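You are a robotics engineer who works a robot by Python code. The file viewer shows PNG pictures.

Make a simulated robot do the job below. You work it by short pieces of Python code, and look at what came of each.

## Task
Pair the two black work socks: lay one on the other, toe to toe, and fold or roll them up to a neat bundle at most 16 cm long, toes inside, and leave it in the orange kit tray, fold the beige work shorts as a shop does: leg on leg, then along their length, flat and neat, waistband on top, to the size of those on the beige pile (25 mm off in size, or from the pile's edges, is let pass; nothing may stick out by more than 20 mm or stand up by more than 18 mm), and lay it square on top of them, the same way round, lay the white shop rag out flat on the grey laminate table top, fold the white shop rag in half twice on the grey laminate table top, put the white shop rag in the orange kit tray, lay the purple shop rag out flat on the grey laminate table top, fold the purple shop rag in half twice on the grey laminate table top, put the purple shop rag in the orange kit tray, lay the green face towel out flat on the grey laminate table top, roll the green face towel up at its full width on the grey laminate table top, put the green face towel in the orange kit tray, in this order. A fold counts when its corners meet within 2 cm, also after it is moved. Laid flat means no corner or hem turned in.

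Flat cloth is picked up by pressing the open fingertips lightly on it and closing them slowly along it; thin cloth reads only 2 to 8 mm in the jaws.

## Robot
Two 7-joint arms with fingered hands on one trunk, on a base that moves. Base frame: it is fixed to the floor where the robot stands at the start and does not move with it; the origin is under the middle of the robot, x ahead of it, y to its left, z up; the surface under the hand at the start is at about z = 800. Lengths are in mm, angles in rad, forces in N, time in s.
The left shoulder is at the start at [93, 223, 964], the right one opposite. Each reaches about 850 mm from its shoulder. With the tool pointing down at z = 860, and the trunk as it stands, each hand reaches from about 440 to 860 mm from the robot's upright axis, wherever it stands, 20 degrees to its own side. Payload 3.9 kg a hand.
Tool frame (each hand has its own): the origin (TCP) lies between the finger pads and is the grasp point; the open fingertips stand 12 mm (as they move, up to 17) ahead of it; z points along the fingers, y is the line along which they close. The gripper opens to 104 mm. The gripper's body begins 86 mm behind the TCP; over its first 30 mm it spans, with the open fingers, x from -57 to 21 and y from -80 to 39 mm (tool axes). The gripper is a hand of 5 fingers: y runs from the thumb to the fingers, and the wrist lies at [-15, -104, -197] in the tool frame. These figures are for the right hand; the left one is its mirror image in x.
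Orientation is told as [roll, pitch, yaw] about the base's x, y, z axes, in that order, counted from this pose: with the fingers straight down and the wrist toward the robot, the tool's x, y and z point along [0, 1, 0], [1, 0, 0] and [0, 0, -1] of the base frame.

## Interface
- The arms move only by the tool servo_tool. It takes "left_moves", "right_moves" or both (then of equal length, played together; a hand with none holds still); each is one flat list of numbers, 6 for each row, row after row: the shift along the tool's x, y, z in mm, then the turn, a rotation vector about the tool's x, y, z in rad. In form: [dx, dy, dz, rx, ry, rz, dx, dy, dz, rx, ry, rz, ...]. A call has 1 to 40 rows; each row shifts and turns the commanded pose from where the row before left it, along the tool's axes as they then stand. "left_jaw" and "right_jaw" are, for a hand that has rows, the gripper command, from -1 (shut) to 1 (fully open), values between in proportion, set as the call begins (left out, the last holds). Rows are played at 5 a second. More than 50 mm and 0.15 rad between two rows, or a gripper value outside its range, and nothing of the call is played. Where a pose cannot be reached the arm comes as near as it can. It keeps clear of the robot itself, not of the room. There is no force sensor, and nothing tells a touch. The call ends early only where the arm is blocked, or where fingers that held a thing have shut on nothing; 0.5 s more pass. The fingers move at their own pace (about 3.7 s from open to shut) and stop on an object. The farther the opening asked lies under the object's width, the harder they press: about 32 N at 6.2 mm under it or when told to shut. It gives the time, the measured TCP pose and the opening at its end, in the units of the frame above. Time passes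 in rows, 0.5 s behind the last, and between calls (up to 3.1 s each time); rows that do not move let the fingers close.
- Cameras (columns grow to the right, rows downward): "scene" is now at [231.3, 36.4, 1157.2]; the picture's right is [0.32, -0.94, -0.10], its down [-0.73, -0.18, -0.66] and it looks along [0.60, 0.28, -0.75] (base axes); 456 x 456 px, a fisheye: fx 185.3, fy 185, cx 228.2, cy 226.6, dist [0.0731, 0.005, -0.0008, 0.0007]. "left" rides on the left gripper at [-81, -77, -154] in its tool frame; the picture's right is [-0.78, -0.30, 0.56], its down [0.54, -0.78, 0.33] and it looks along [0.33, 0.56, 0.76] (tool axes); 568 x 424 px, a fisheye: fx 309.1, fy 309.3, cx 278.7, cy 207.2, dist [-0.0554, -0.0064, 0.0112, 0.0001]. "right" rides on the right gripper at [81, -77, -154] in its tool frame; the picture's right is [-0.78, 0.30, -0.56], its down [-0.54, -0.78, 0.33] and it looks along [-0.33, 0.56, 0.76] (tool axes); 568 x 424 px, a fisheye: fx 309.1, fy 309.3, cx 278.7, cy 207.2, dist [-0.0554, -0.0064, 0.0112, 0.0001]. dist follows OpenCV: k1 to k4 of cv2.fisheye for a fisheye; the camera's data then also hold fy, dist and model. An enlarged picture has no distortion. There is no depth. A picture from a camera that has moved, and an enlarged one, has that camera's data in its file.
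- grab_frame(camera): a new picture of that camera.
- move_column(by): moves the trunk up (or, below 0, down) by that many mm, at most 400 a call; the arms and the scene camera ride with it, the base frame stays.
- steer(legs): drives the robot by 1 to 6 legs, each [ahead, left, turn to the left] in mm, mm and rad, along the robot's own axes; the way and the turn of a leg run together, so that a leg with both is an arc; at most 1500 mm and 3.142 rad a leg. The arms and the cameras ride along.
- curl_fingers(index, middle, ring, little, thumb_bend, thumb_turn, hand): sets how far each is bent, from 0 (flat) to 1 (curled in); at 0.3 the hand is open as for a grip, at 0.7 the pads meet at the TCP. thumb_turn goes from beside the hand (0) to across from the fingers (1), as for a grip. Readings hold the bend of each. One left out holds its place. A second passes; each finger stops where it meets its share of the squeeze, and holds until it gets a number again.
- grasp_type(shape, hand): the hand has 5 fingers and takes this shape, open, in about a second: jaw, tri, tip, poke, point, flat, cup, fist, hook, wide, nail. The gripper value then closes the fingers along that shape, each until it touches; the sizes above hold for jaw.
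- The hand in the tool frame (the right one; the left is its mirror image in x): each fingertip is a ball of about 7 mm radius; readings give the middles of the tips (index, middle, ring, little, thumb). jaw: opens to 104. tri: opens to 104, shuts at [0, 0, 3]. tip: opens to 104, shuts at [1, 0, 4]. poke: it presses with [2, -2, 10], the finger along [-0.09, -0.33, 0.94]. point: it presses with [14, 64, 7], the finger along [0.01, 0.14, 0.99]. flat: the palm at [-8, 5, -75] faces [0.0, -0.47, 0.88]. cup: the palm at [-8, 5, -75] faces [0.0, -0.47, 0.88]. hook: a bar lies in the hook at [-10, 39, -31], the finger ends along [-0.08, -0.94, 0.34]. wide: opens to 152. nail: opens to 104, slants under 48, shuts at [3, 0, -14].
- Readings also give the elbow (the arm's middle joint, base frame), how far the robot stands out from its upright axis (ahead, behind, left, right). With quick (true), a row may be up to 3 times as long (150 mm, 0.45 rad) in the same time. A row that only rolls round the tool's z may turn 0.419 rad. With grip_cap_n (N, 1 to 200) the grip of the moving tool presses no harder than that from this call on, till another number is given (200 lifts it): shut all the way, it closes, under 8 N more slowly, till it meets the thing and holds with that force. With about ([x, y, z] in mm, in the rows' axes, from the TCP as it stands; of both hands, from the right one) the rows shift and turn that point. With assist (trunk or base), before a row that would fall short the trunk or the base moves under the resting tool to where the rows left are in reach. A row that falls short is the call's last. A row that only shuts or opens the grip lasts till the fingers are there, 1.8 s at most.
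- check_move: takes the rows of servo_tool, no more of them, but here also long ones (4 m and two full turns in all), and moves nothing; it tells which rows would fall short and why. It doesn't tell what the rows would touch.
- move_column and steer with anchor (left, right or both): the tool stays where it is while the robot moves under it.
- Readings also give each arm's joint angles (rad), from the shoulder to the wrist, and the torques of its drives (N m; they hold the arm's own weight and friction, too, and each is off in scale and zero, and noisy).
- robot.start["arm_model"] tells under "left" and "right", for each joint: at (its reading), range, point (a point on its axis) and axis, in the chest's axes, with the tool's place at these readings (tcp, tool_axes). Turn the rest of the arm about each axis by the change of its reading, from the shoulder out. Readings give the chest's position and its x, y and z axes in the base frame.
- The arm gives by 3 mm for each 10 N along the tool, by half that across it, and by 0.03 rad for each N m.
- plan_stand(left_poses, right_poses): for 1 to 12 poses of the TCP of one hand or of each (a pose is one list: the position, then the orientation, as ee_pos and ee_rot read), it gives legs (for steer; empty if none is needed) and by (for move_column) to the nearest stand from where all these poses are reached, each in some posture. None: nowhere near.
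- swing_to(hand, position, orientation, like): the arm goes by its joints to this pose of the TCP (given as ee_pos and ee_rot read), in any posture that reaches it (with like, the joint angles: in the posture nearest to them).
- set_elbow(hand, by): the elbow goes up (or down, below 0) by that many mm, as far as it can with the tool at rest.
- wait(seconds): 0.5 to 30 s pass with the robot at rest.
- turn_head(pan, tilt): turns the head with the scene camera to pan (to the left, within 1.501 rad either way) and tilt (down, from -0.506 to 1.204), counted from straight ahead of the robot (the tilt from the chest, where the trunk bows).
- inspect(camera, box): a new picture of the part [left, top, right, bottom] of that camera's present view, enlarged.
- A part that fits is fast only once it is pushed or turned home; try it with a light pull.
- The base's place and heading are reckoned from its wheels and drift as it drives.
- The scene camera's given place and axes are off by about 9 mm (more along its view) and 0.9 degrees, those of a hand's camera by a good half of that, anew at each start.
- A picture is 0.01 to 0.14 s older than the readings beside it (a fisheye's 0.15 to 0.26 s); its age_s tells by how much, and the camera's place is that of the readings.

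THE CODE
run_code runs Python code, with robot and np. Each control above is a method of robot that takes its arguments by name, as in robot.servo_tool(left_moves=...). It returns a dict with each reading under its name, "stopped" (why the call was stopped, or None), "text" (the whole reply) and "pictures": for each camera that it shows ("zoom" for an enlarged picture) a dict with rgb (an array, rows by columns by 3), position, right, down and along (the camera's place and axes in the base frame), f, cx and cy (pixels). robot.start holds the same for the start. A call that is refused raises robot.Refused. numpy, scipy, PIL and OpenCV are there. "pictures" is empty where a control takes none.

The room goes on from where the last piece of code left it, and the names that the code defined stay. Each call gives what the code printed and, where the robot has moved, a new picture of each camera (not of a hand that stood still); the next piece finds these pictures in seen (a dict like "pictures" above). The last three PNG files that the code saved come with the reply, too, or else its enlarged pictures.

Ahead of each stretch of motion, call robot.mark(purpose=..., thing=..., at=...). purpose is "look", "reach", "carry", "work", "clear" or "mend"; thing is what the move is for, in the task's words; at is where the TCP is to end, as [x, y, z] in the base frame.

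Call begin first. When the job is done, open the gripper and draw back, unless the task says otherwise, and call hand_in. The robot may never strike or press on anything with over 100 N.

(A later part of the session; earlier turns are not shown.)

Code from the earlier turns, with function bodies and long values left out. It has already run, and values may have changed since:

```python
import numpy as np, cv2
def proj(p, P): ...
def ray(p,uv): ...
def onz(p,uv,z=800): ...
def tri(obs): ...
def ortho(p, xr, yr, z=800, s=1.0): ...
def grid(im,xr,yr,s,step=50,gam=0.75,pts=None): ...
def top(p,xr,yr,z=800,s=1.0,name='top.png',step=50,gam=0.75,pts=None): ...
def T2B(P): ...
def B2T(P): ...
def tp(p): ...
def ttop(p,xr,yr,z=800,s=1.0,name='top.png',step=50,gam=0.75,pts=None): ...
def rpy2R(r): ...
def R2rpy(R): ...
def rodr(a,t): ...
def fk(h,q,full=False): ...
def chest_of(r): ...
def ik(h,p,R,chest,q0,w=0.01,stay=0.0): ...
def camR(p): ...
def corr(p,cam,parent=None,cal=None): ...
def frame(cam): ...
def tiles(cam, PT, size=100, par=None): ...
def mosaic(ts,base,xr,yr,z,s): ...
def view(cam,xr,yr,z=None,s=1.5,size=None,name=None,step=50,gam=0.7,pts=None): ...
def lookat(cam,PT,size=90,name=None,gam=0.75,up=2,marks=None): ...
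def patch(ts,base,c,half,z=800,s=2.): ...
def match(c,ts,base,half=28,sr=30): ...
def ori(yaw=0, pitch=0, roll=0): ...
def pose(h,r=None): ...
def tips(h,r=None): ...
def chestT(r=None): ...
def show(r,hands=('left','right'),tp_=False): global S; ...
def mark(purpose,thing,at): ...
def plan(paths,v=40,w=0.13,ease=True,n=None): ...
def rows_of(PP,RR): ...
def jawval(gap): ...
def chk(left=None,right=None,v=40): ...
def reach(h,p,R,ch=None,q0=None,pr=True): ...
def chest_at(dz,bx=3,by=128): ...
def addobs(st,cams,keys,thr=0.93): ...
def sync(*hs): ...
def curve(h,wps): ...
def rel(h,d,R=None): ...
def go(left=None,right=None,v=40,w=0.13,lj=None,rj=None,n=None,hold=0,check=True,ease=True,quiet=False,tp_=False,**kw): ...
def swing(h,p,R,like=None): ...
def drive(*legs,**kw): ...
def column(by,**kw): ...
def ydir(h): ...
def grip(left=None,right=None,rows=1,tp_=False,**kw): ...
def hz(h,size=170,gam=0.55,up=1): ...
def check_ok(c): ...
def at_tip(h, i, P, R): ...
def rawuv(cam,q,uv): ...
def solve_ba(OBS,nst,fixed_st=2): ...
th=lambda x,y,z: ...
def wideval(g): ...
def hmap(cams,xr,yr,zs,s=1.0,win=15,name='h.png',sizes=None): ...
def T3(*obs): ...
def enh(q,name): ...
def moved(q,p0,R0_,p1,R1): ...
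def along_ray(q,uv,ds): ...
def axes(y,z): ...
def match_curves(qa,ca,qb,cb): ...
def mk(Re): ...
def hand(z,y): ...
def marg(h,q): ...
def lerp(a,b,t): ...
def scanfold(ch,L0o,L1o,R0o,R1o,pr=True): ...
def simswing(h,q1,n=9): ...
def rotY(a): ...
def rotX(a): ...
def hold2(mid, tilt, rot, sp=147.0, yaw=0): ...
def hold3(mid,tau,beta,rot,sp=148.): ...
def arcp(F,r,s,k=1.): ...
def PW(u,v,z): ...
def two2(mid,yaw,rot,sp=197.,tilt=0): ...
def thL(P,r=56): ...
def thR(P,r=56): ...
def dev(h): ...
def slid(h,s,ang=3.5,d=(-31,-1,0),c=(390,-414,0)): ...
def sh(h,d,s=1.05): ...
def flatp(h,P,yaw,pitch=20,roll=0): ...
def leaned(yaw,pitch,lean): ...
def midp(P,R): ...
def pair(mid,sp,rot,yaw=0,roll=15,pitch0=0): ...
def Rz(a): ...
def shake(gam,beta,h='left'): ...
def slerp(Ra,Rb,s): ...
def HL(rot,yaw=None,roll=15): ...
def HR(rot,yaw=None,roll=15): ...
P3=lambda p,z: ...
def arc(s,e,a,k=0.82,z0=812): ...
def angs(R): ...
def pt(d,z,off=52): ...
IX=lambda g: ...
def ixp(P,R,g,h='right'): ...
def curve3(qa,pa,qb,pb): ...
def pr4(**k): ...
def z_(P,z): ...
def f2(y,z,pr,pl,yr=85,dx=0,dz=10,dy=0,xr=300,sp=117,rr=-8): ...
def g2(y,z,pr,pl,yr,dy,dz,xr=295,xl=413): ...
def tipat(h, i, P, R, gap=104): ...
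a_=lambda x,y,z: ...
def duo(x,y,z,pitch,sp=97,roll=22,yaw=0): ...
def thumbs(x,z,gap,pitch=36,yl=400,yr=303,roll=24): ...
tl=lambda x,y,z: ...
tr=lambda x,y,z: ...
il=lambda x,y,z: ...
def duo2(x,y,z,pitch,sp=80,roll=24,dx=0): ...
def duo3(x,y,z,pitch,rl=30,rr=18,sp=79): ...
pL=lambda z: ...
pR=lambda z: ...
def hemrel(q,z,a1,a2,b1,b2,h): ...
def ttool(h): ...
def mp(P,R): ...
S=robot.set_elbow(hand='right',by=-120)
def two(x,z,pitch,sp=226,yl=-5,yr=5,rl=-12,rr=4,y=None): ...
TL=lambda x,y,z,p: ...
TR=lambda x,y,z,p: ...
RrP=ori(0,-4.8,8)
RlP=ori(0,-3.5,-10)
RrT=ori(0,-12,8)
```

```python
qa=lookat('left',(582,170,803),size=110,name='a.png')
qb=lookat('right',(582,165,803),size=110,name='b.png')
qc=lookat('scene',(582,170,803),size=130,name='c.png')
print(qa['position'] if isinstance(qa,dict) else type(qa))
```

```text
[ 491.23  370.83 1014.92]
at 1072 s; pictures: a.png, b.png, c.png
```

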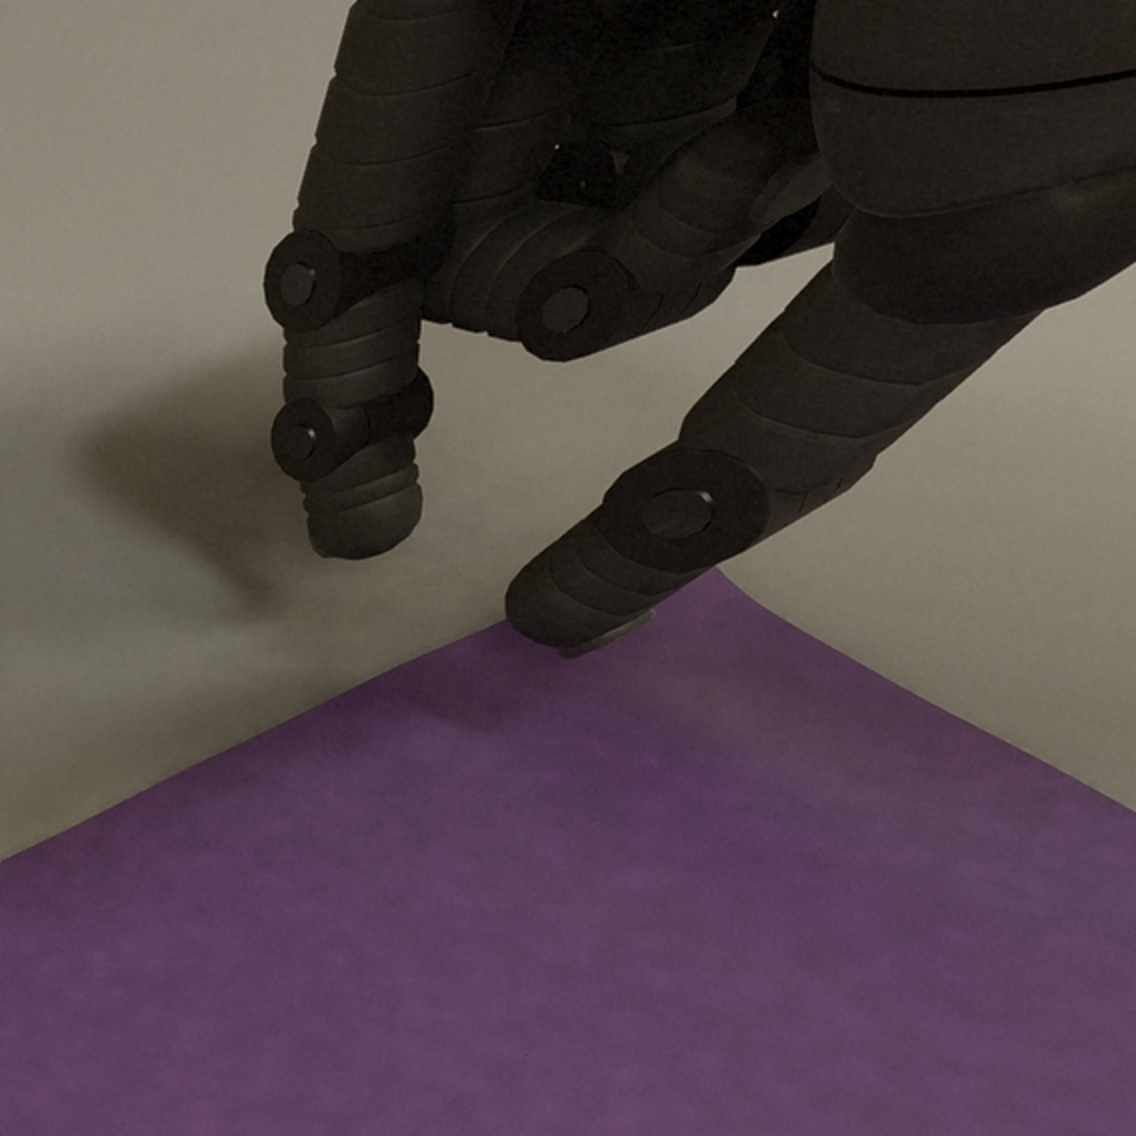

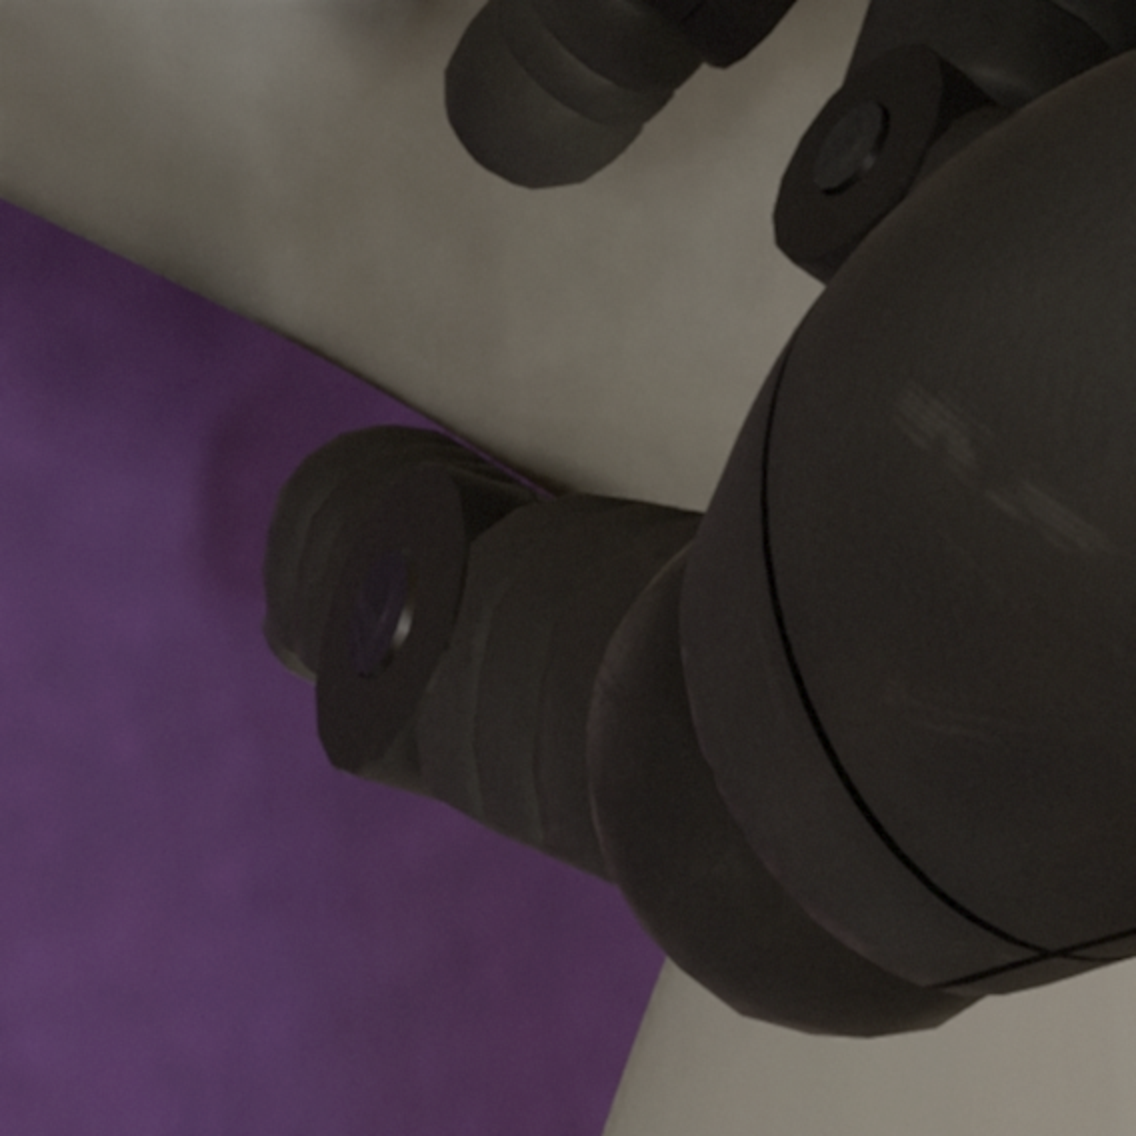

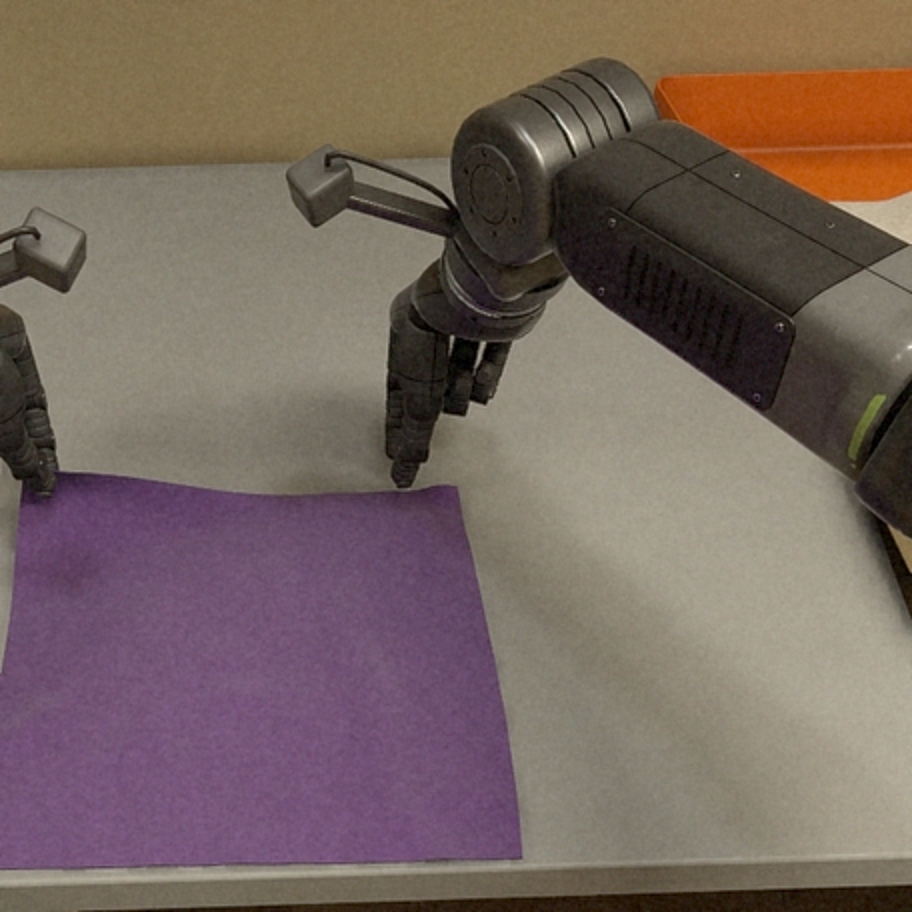

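```python
print([onz(qb,uv,802).round(1) for uv in [(10,205),(300,342),(500,465),(660,965),(610,1120)]])
mark('mend','purple shop rag, far right corner',(582,162,807))
RrP=ori(0,-3.5,8)
cr=np.array([582.,162.])
go(right=[mp((585,168,816),ori(0,-6,8)),pR(807.0)],n=6,hold=3,rj=jawval(24),grip_cap_n=200)
print(tips('right')[[0,4]],dev('right'))
qb=lookat('right',(580,162,803),size=70,name='b.png')
qa=lookat('left',(580,162,803),size=90,name='a.png')
```

```text
[array([585.7, 211.7, 802. ]), array([586.4, 189. , 802. ]), array([585. , 171.7, 802. ]), array([559.1, 146.4, 802. ]), array([548.5, 145.8, 802. ])]
t 1074.2 stopped None baseT [-117.  278.] 0.012
  right [583.3 162.9 813.3] ypr [ 0.1 -3.3  8.2] gap 23.4 q [ 1.52  0.39 -1.44  1.06  1.09 -1.    0.81] el [ 237.  -52. 1028.]
    right stands off its aim by [1.1 1.4 2.8]
[[602.22 162.97 807.95]
 [563.39 163.36 811.89]] (array([1.1, 1.4, 2.8]), array([ 0.19, -0.18,  0.1 ]), 23.4, array([563.4, 163.4, 811.9]), array([15.56,  0.38,  2.44,  1.3 , -0.06, -0.14,  0.12]))
at 1074 s; pictures: scene, right, b.png, a.png
```

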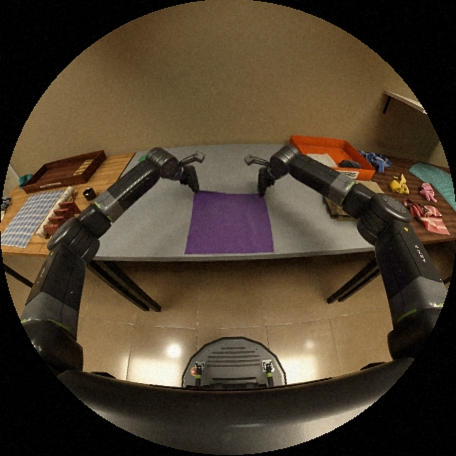

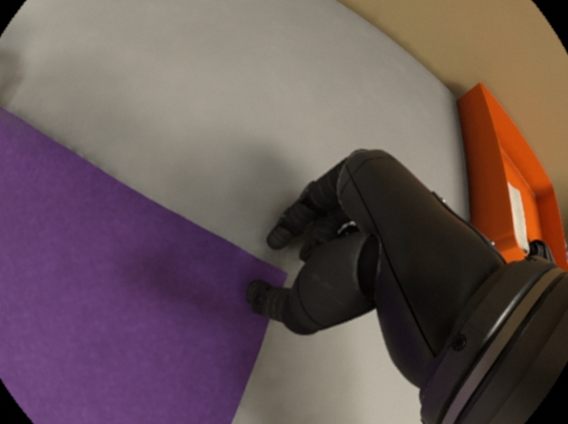

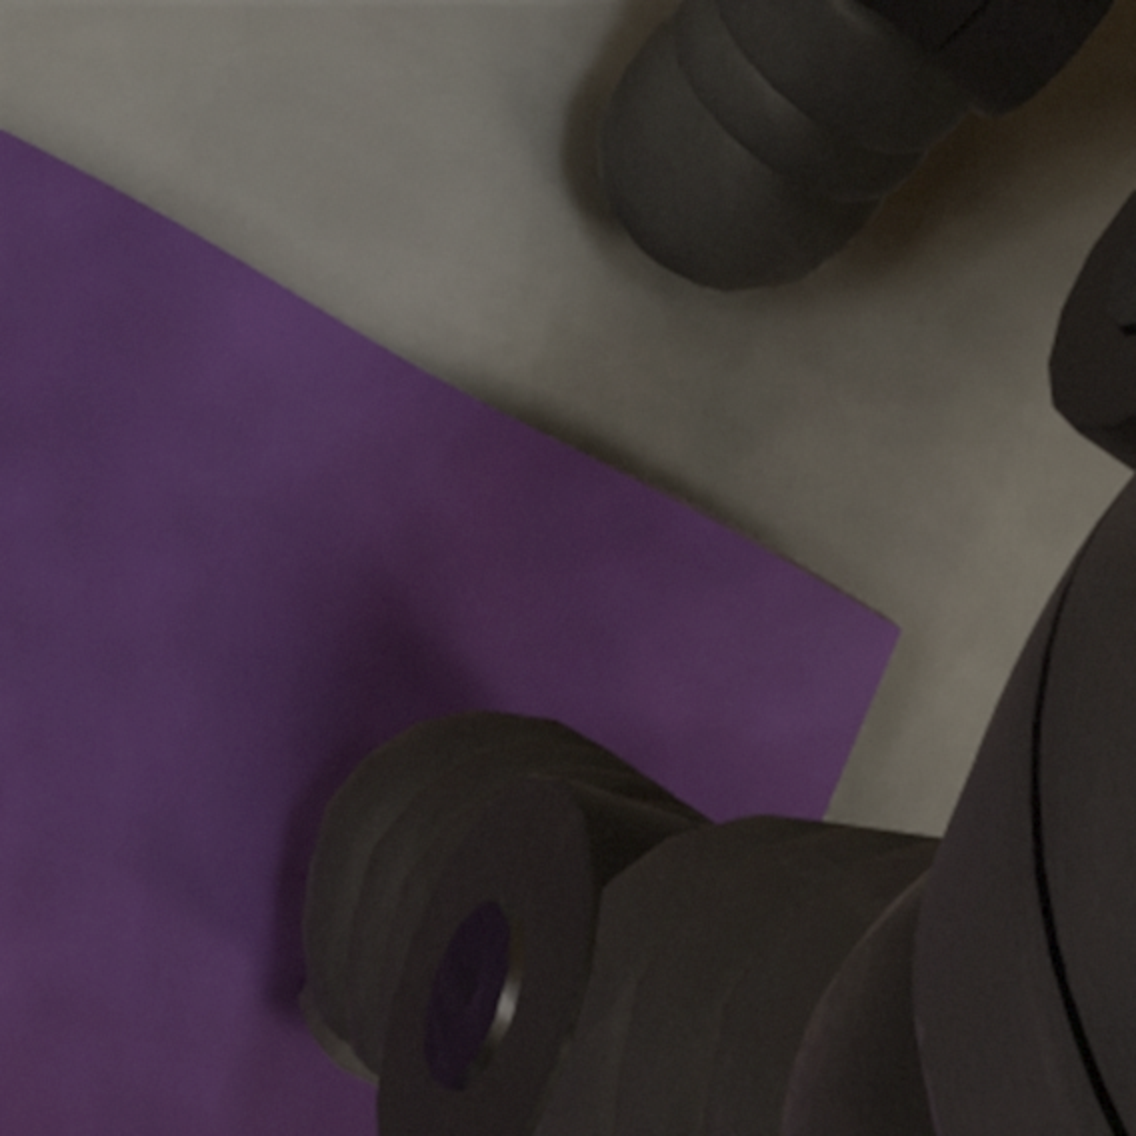

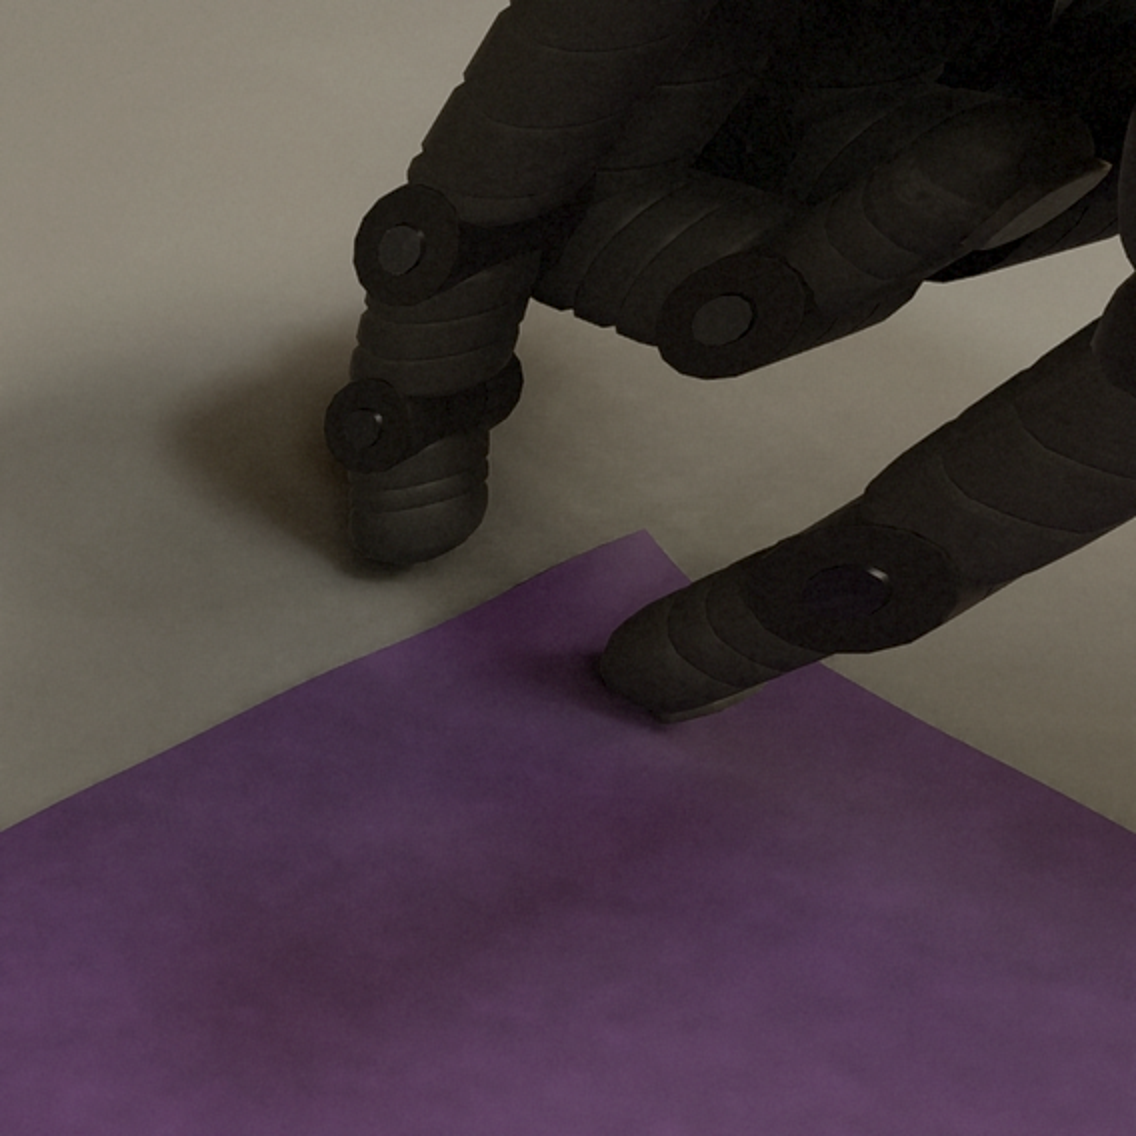

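```python
go(right=[mp((582,162,807.0),ori(0,-0.8,8))],n=1,hold=1,quiet=True)
print(tips('right')[[0,4]],dev('right')[0])
go(right=[mp((575.5,162,807.0),ori(0,-2.5,8))],n=3,hold=2,rj=jawval(12),ease=False,grip_cap_n=200)
print(tips('right')[[0,4]],dev('right')[0])
qb=lookat('right',(575,162,803),size=70,name='b.png')
qa=lookat('left',(575,162,803),size=90,name='a.png')
```

```text
right stands off its aim by [ 0.9 -0.1  2.4]
[[602.12 161.5  808.43]
 [563.15 161.88 810.58]] [ 0.9 -0.1  2.4]
t 1076.1 stopped None baseT [-117.  278.] 0.012
  right [576.7 162.  811.4] ypr [ 0.2 -2.5  8.2] gap 8.8 q [ 1.5   0.42 -1.44  1.12  1.06 -1.    0.85] el [ 234.  -61. 1025.]
[[583.98 164.01 808.73]
 [568.   163.42 811.69]] [1.  0.5 0.9]
at 1076 s; pictures: scene, right, b.png, a.png
```

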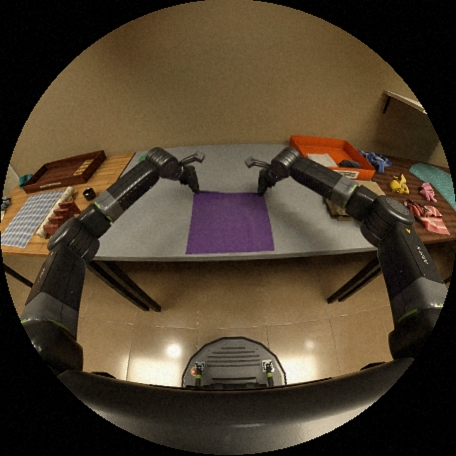

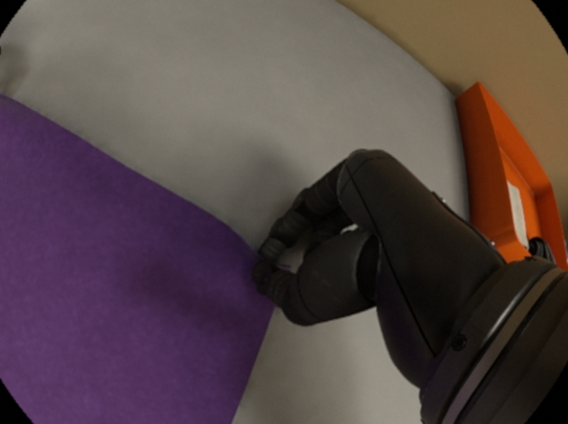

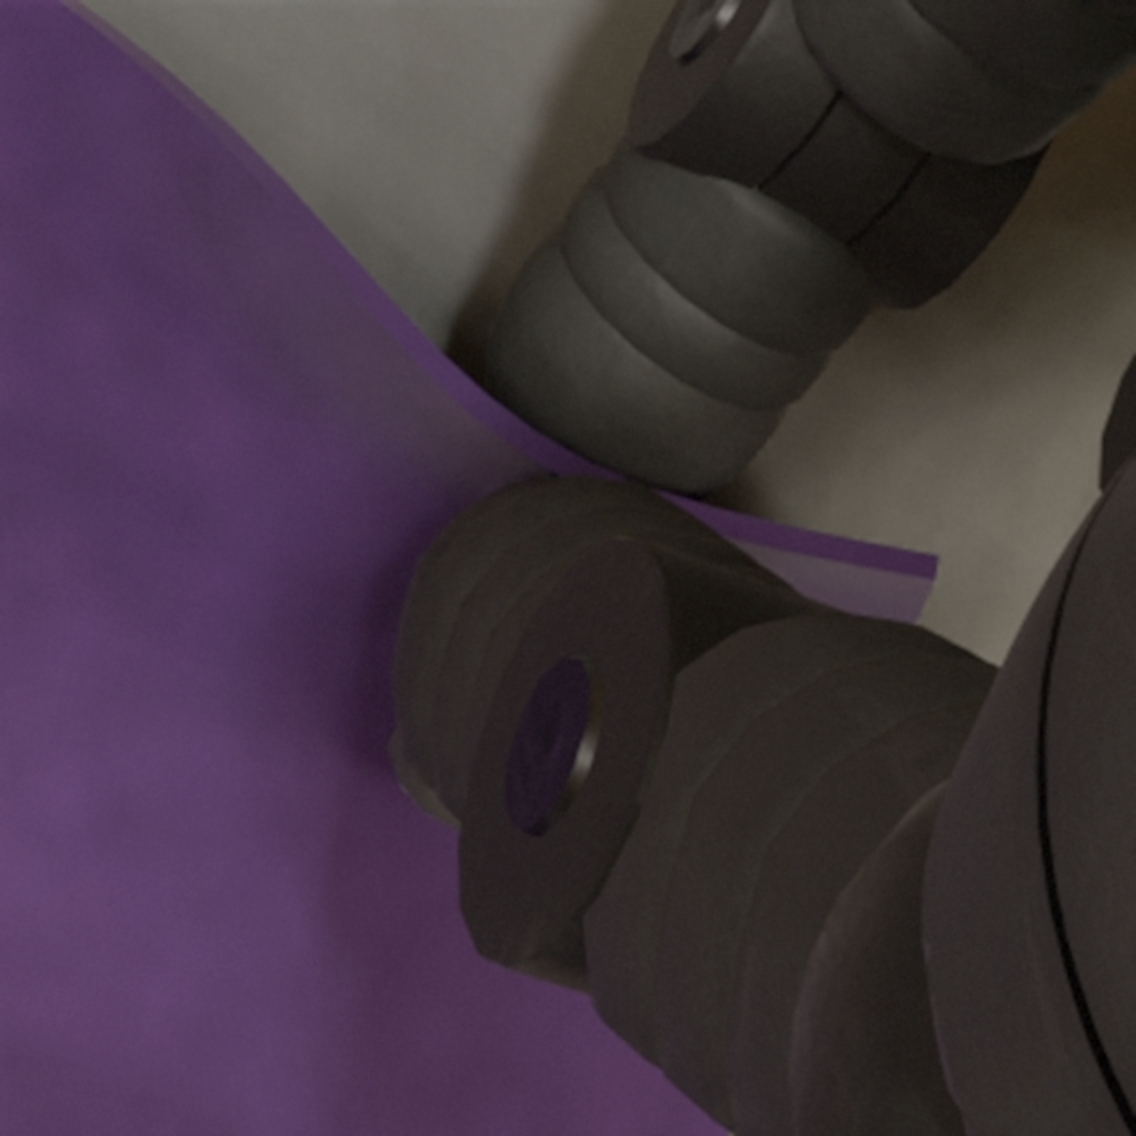

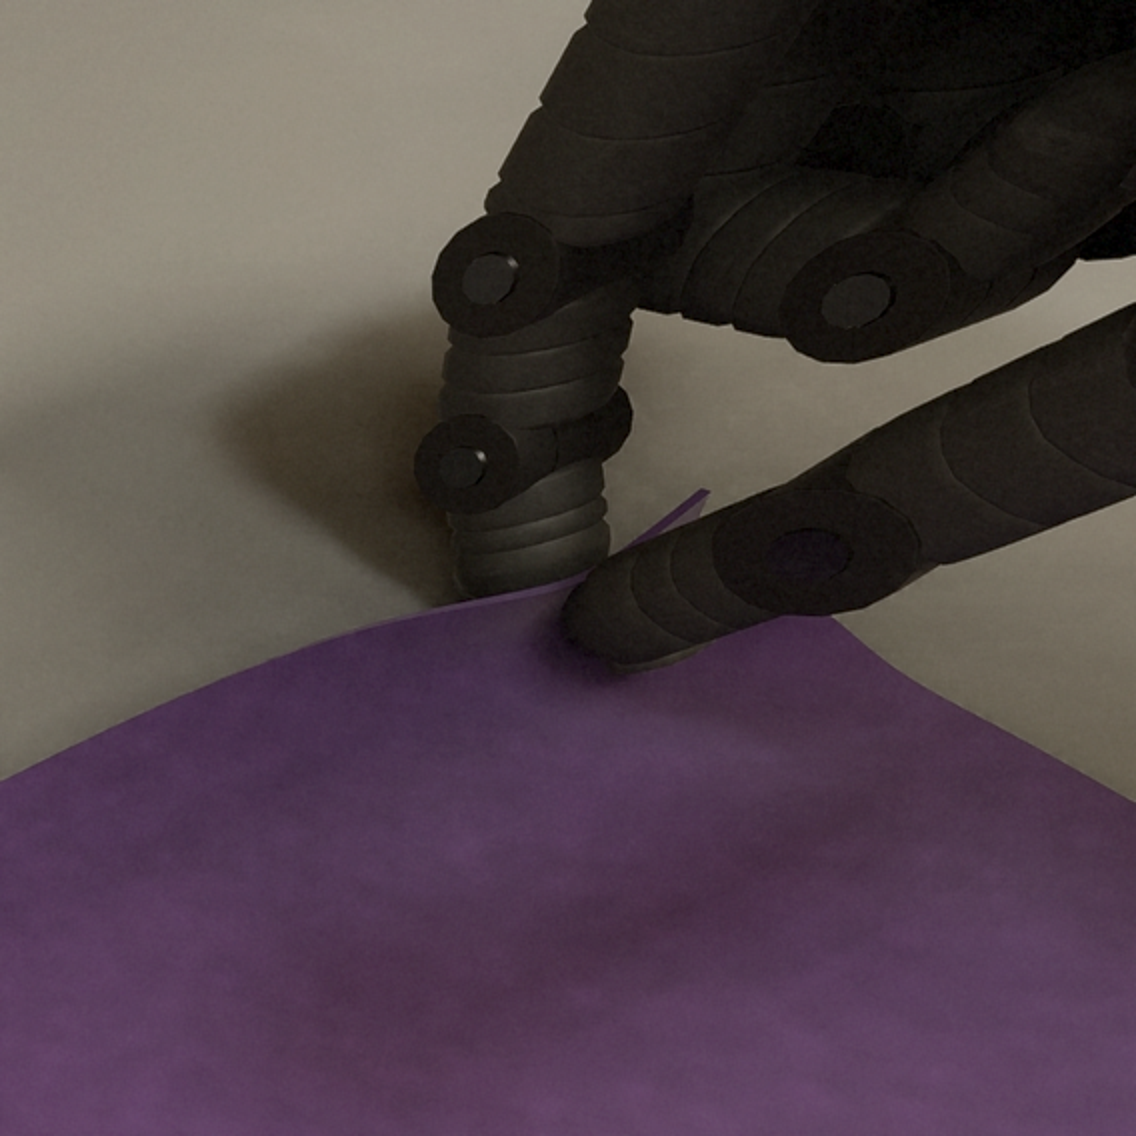

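```python
print(T3((qb,(937,556)),(qa,(708,490))))
try:
    print(curve3(qb,[(250,140),(380,290),(470,385),(560,445),(620,473)],qa,[(200,690),(320,640),(430,608),(520,588),(590,570),(625,550),(705,490)]))
except Exception as e: print(e)
for q in (qa,qb):
    for i in (0,4):
        print(proj(q,T2B(tips('right')[i]) if callable(T2B) else T2B@tips('right')[i]))
```

```text
[579.  149.9 814.3] [0.5 0.5]
[579.02 149.93 814.33]
(250, 140) [578.9 187.  818.2] 0.04
(380, 290) [574.2 180.1 821.7] 0.0
(470, 385) [572.8 174.7 820.6] 0.65
(560, 445) [575.  168.2 814. ] 1.21
(620, 473) [576.9 163.9 809.7] 1.14
[[578.91 187.01 818.19]
 [574.17 180.05 821.69]
 [572.78 174.66 820.56]
 [574.98 168.18 813.96]
 [576.86 163.88 809.73]]
[-349.43 1702.44]
[-225.63 1814.19]
[-7034.65    38.58]
[-7674.39   659.9 ]
at 1076 s; pictures: none, as the robot has not moved
```

```python
qc=lookat('scene',(577,168,808),size=45,name='c.png')
for q in (qa,qb,qc):
    for i in (0,4):
        print(proj(q,tips('right')[i]))
```

```text
[541.54 553.32]
[671.9  602.12]
[662.32 339.04]
[578.62 646.53]
[473.42 457.44]
[487.06 496.25]
at 1076 s; pictures: c.png
```

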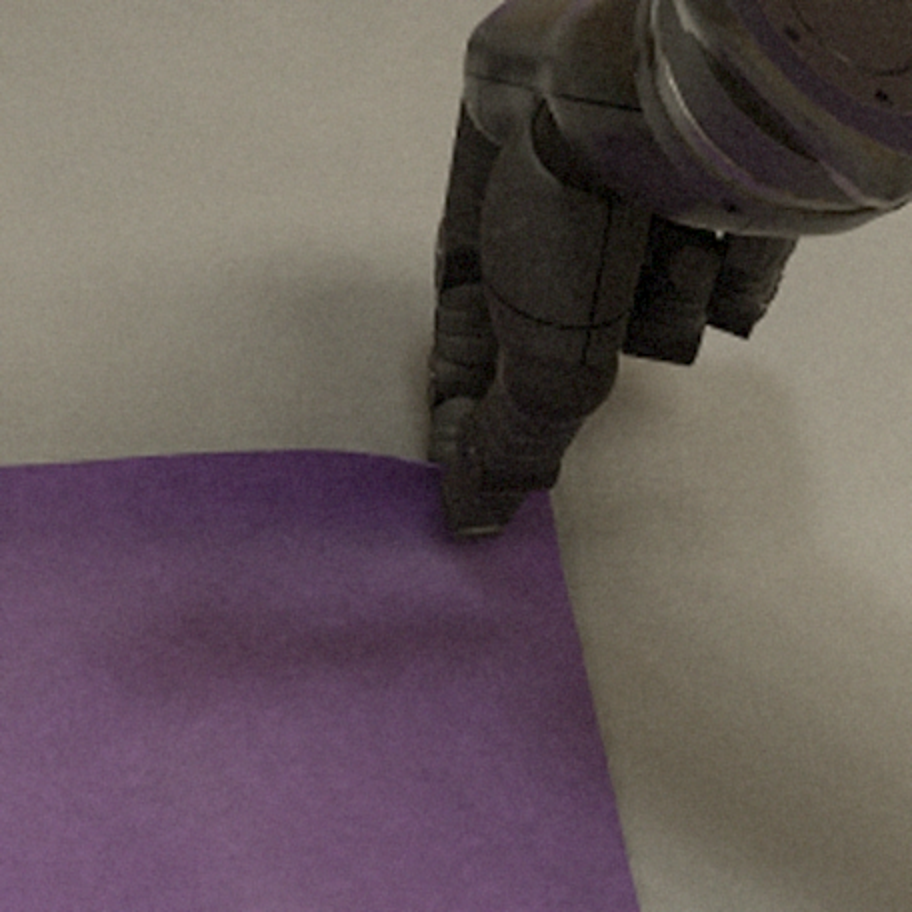

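```python
mark('work','purple shop rag, far right corner',(568,166,838))
go(right=[mp((575,162,807.2),ori(0,-2.5,8))],n=1,hold=3,rj=-1,grip_cap_n=8)
print(tips('right')[[0,4]])
go(right=[mp((574.5,162.5,813),ori(0,-2.5,8)),mp((569,165,838),ori(0,0,8))],n=6,hold=3)
print(tips('right')[[0,4]],tips('left')[[0,4]])
qb=lookat('right',(569,165,836),size=70,name='b.png')
qa=lookat('left',(565,404,836),size=70,name='a.png')
view('scene',(280,680),(100,470),z=801,s=2.2,name='c.png')
```

```text
t 1077.1 stopped None baseT [-117.  278.] 0.012
  right [576.7 162.  811.6] ypr [ 0.2 -2.5  8.2] gap 7.6 q [ 1.5   0.42 -1.44  1.12  1.06 -1.    0.85] el [ 234.  -61. 1025.]
[[582.96 164.96 808.71]
 [568.1  161.65 809.5 ]]
t 1079.0 stopped None baseT [-117.  278.] 0.012
  right [570.4 164.3 841.8] ypr [0.1 0.  8. ] gap 7.6 q [ 1.54  0.46 -1.43  1.23  1.01 -1.04  0.92] el [ 231.  -73. 1036.]
[[576.   165.73 839.07]
 [561.9  163.95 839.33]] [[571.54 401.28 838.04]
 [558.84 403.39 838.23]]
at 1079 s; pictures: scene, right, b.png, a.png, c.png
```

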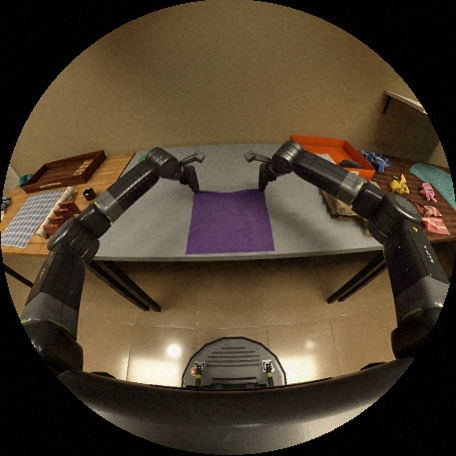

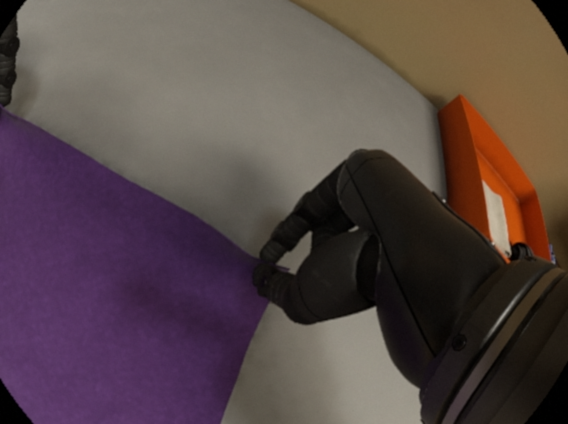

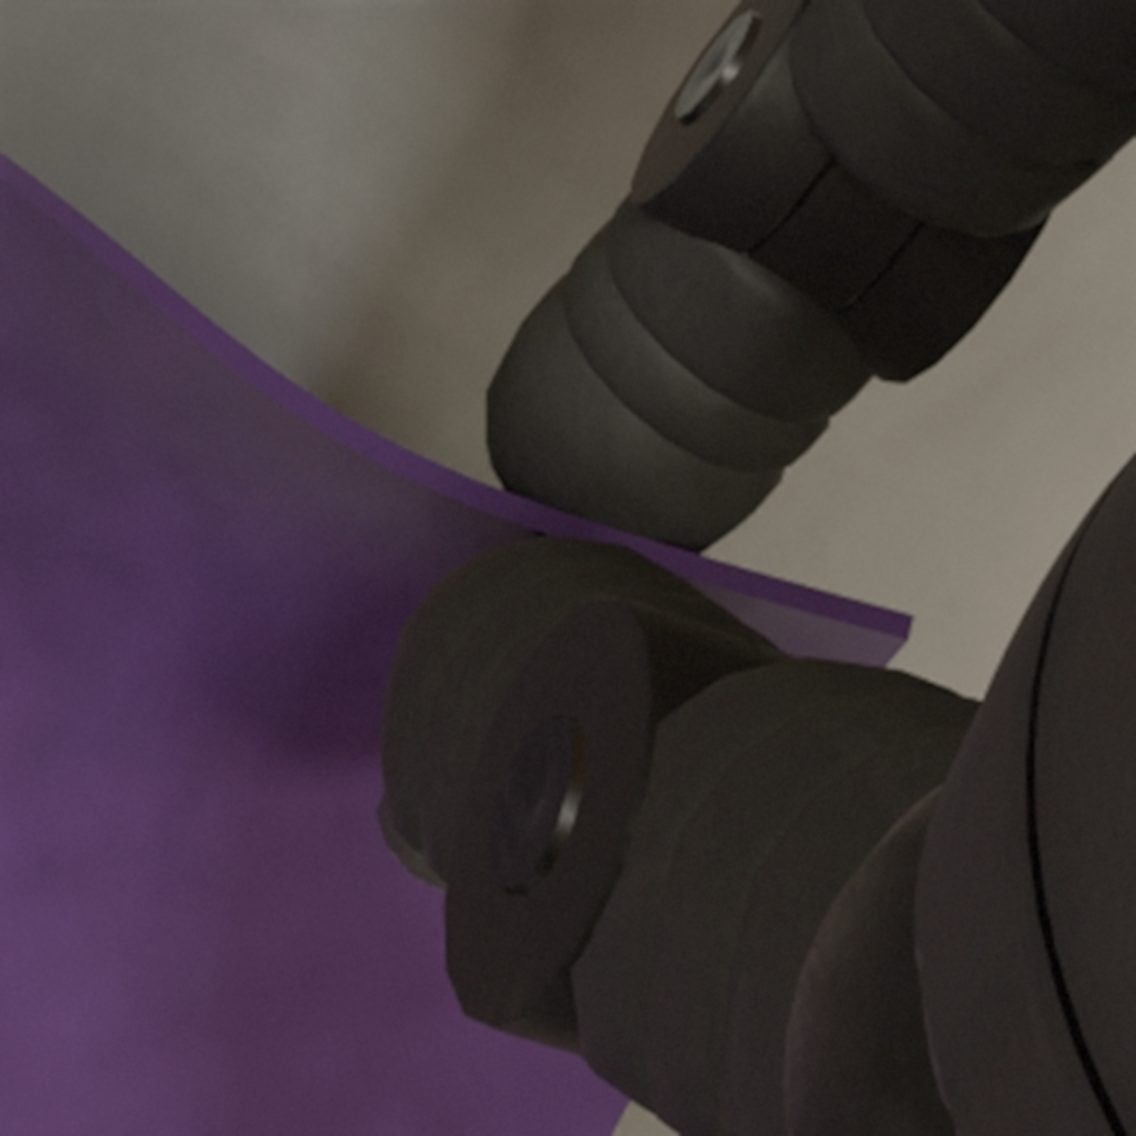

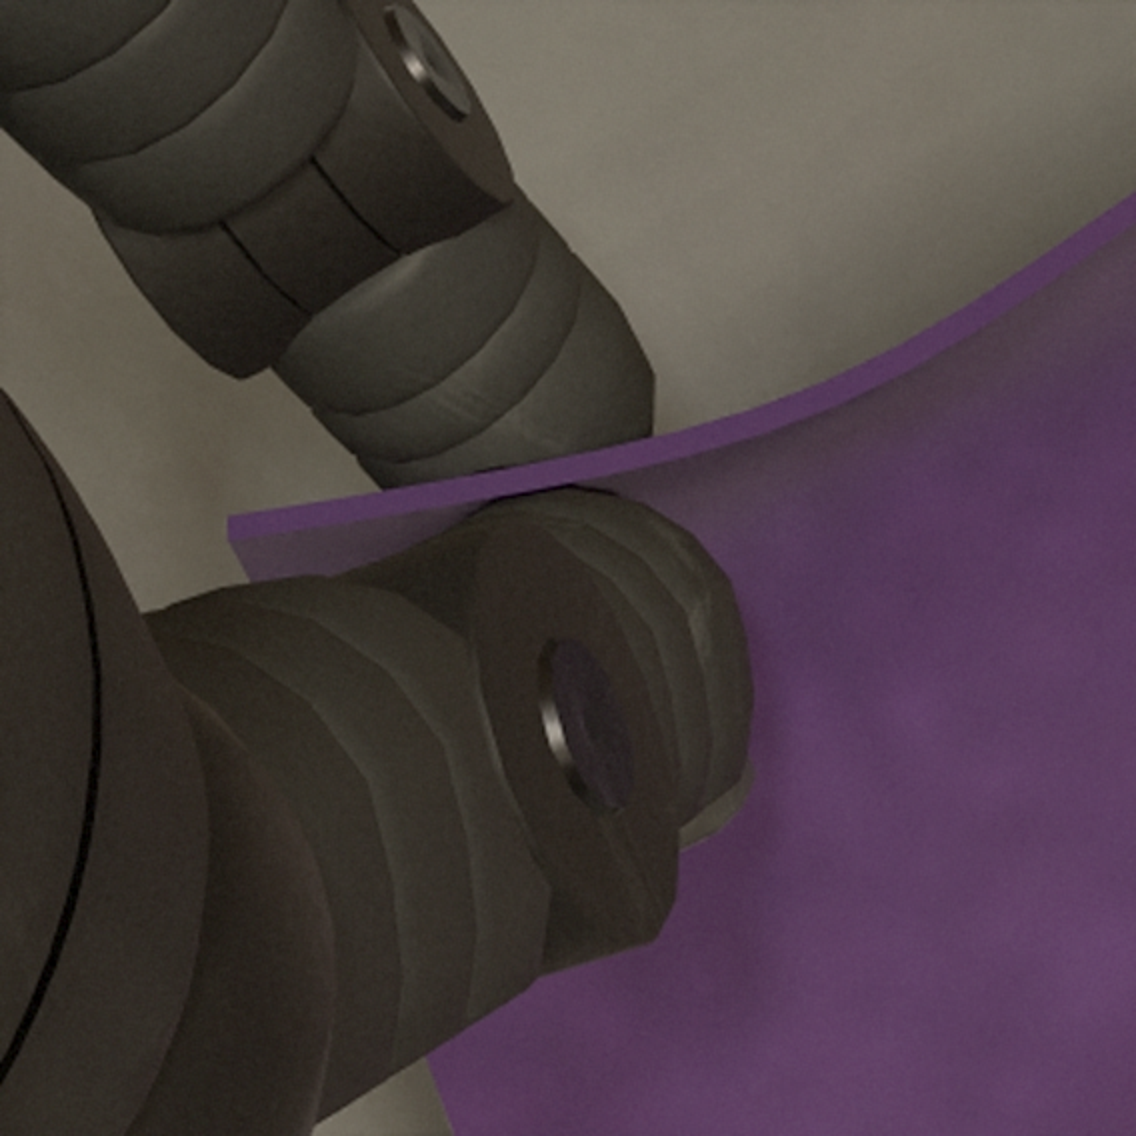

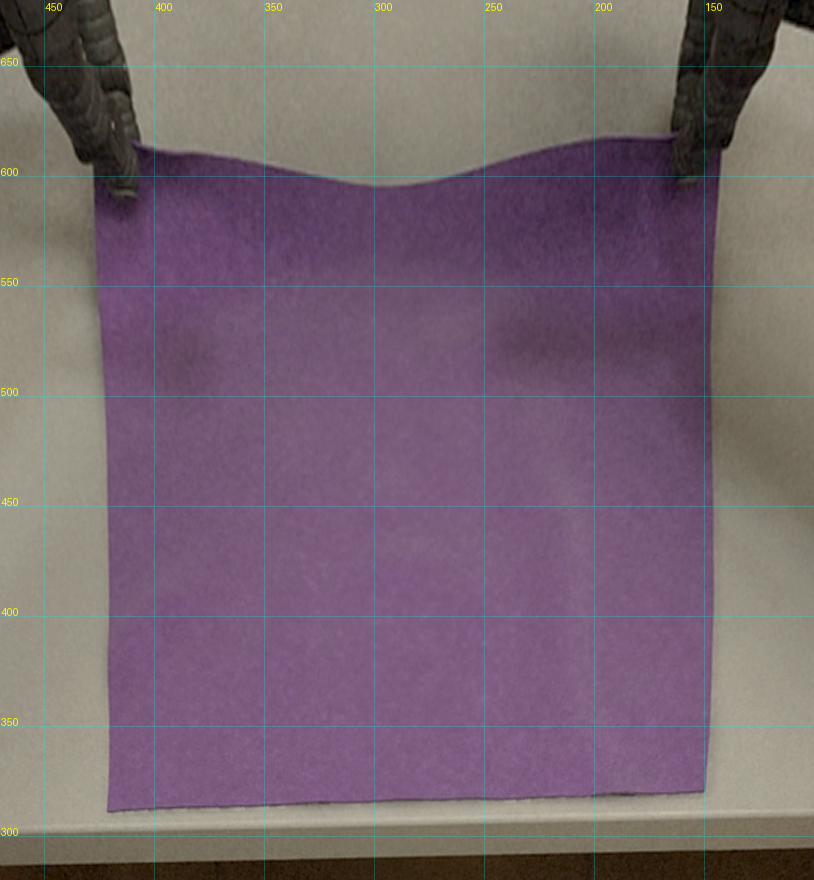

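```python
sL,eL=np.array([574.,404.]),np.array([324.,405.])
sR,eR=np.array([579.,165.]),np.array([332.,165.])
L=[];Rr_=[]
for a,pt in [(28,3),(48,9),(70,16),(92,24),(114,31),(136,38),(158,43)]:
    L.append(mp(arc(sL,eL,a),ori(0,pt,-14-4*a/158)))
    Rr_.append(mp(arc(sR,eR,a),ori(0,pt,8+10*a/158)))
print([l[0].round() for l in L])
print(chk(left=L+[mp((324,405,817),ori(0,45,-18))],right=Rr_+[mp((332,165,817),ori(0,45,18))])['text'][:400])
mark('work','purple shop rag, first fold',(332,165,850))
go(left=L,right=Rr_,n=20,hold=3,lj=-1,rj=-1,grip_cap_n=8)
qb=lookat('right',(325,160,815),size=130,name='b.png')
qa=lookat('left',(320,410,815),size=130,name='a.png')
view('scene',(270,560),(100,470),z=801,s=2.2,name='c.png')
```

```text
[array([559., 405., 864.]), array([532., 405., 892.]), array([491., 405., 912.]), array([443., 406., 918.]), array([396., 406., 909.]), array([357., 406., 886.]), array([331., 406., 853.])]
every row is in reach
left fingertips at the last pose, as now bent (base frame): [[171.0, 491.0, 821.0], [118.0, 502.0, 854.0], [111.0, 519.0, 854.0], [104.0, 530.0, 853.0], [161.0, 488.0, 811.0]]
right fingertips at the last pose, as now bent (base frame): [[260.0, 271.0, 822.0], [227.0, 228.0, 856.0], [231.0, 211.0, 855.0], [234.0, 199.0, 855.0], [250.0, 266.0, 812.0]]
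t 1084.8 stopped None baseT [-117.  278.] 0.012
  left [331.9 405.7 852.2] ypr [  0.2  43.  -18.1] gap 1.8 q [ 0.68  1.01 -1.21  2.42 -0.55 -1.05  1.7 ] el [ 32. 767. 924.]
  right [339.9 163.4 852.1] ypr [ 0.1 43.2 18.2] gap 7.6 q [ 1.01  0.99 -1.56  2.4  -0.56 -1.18  1.85] el [  86. -208.  957.]
at 1085 s; pictures: scene, right, left, b.png, a.png, c.png
```

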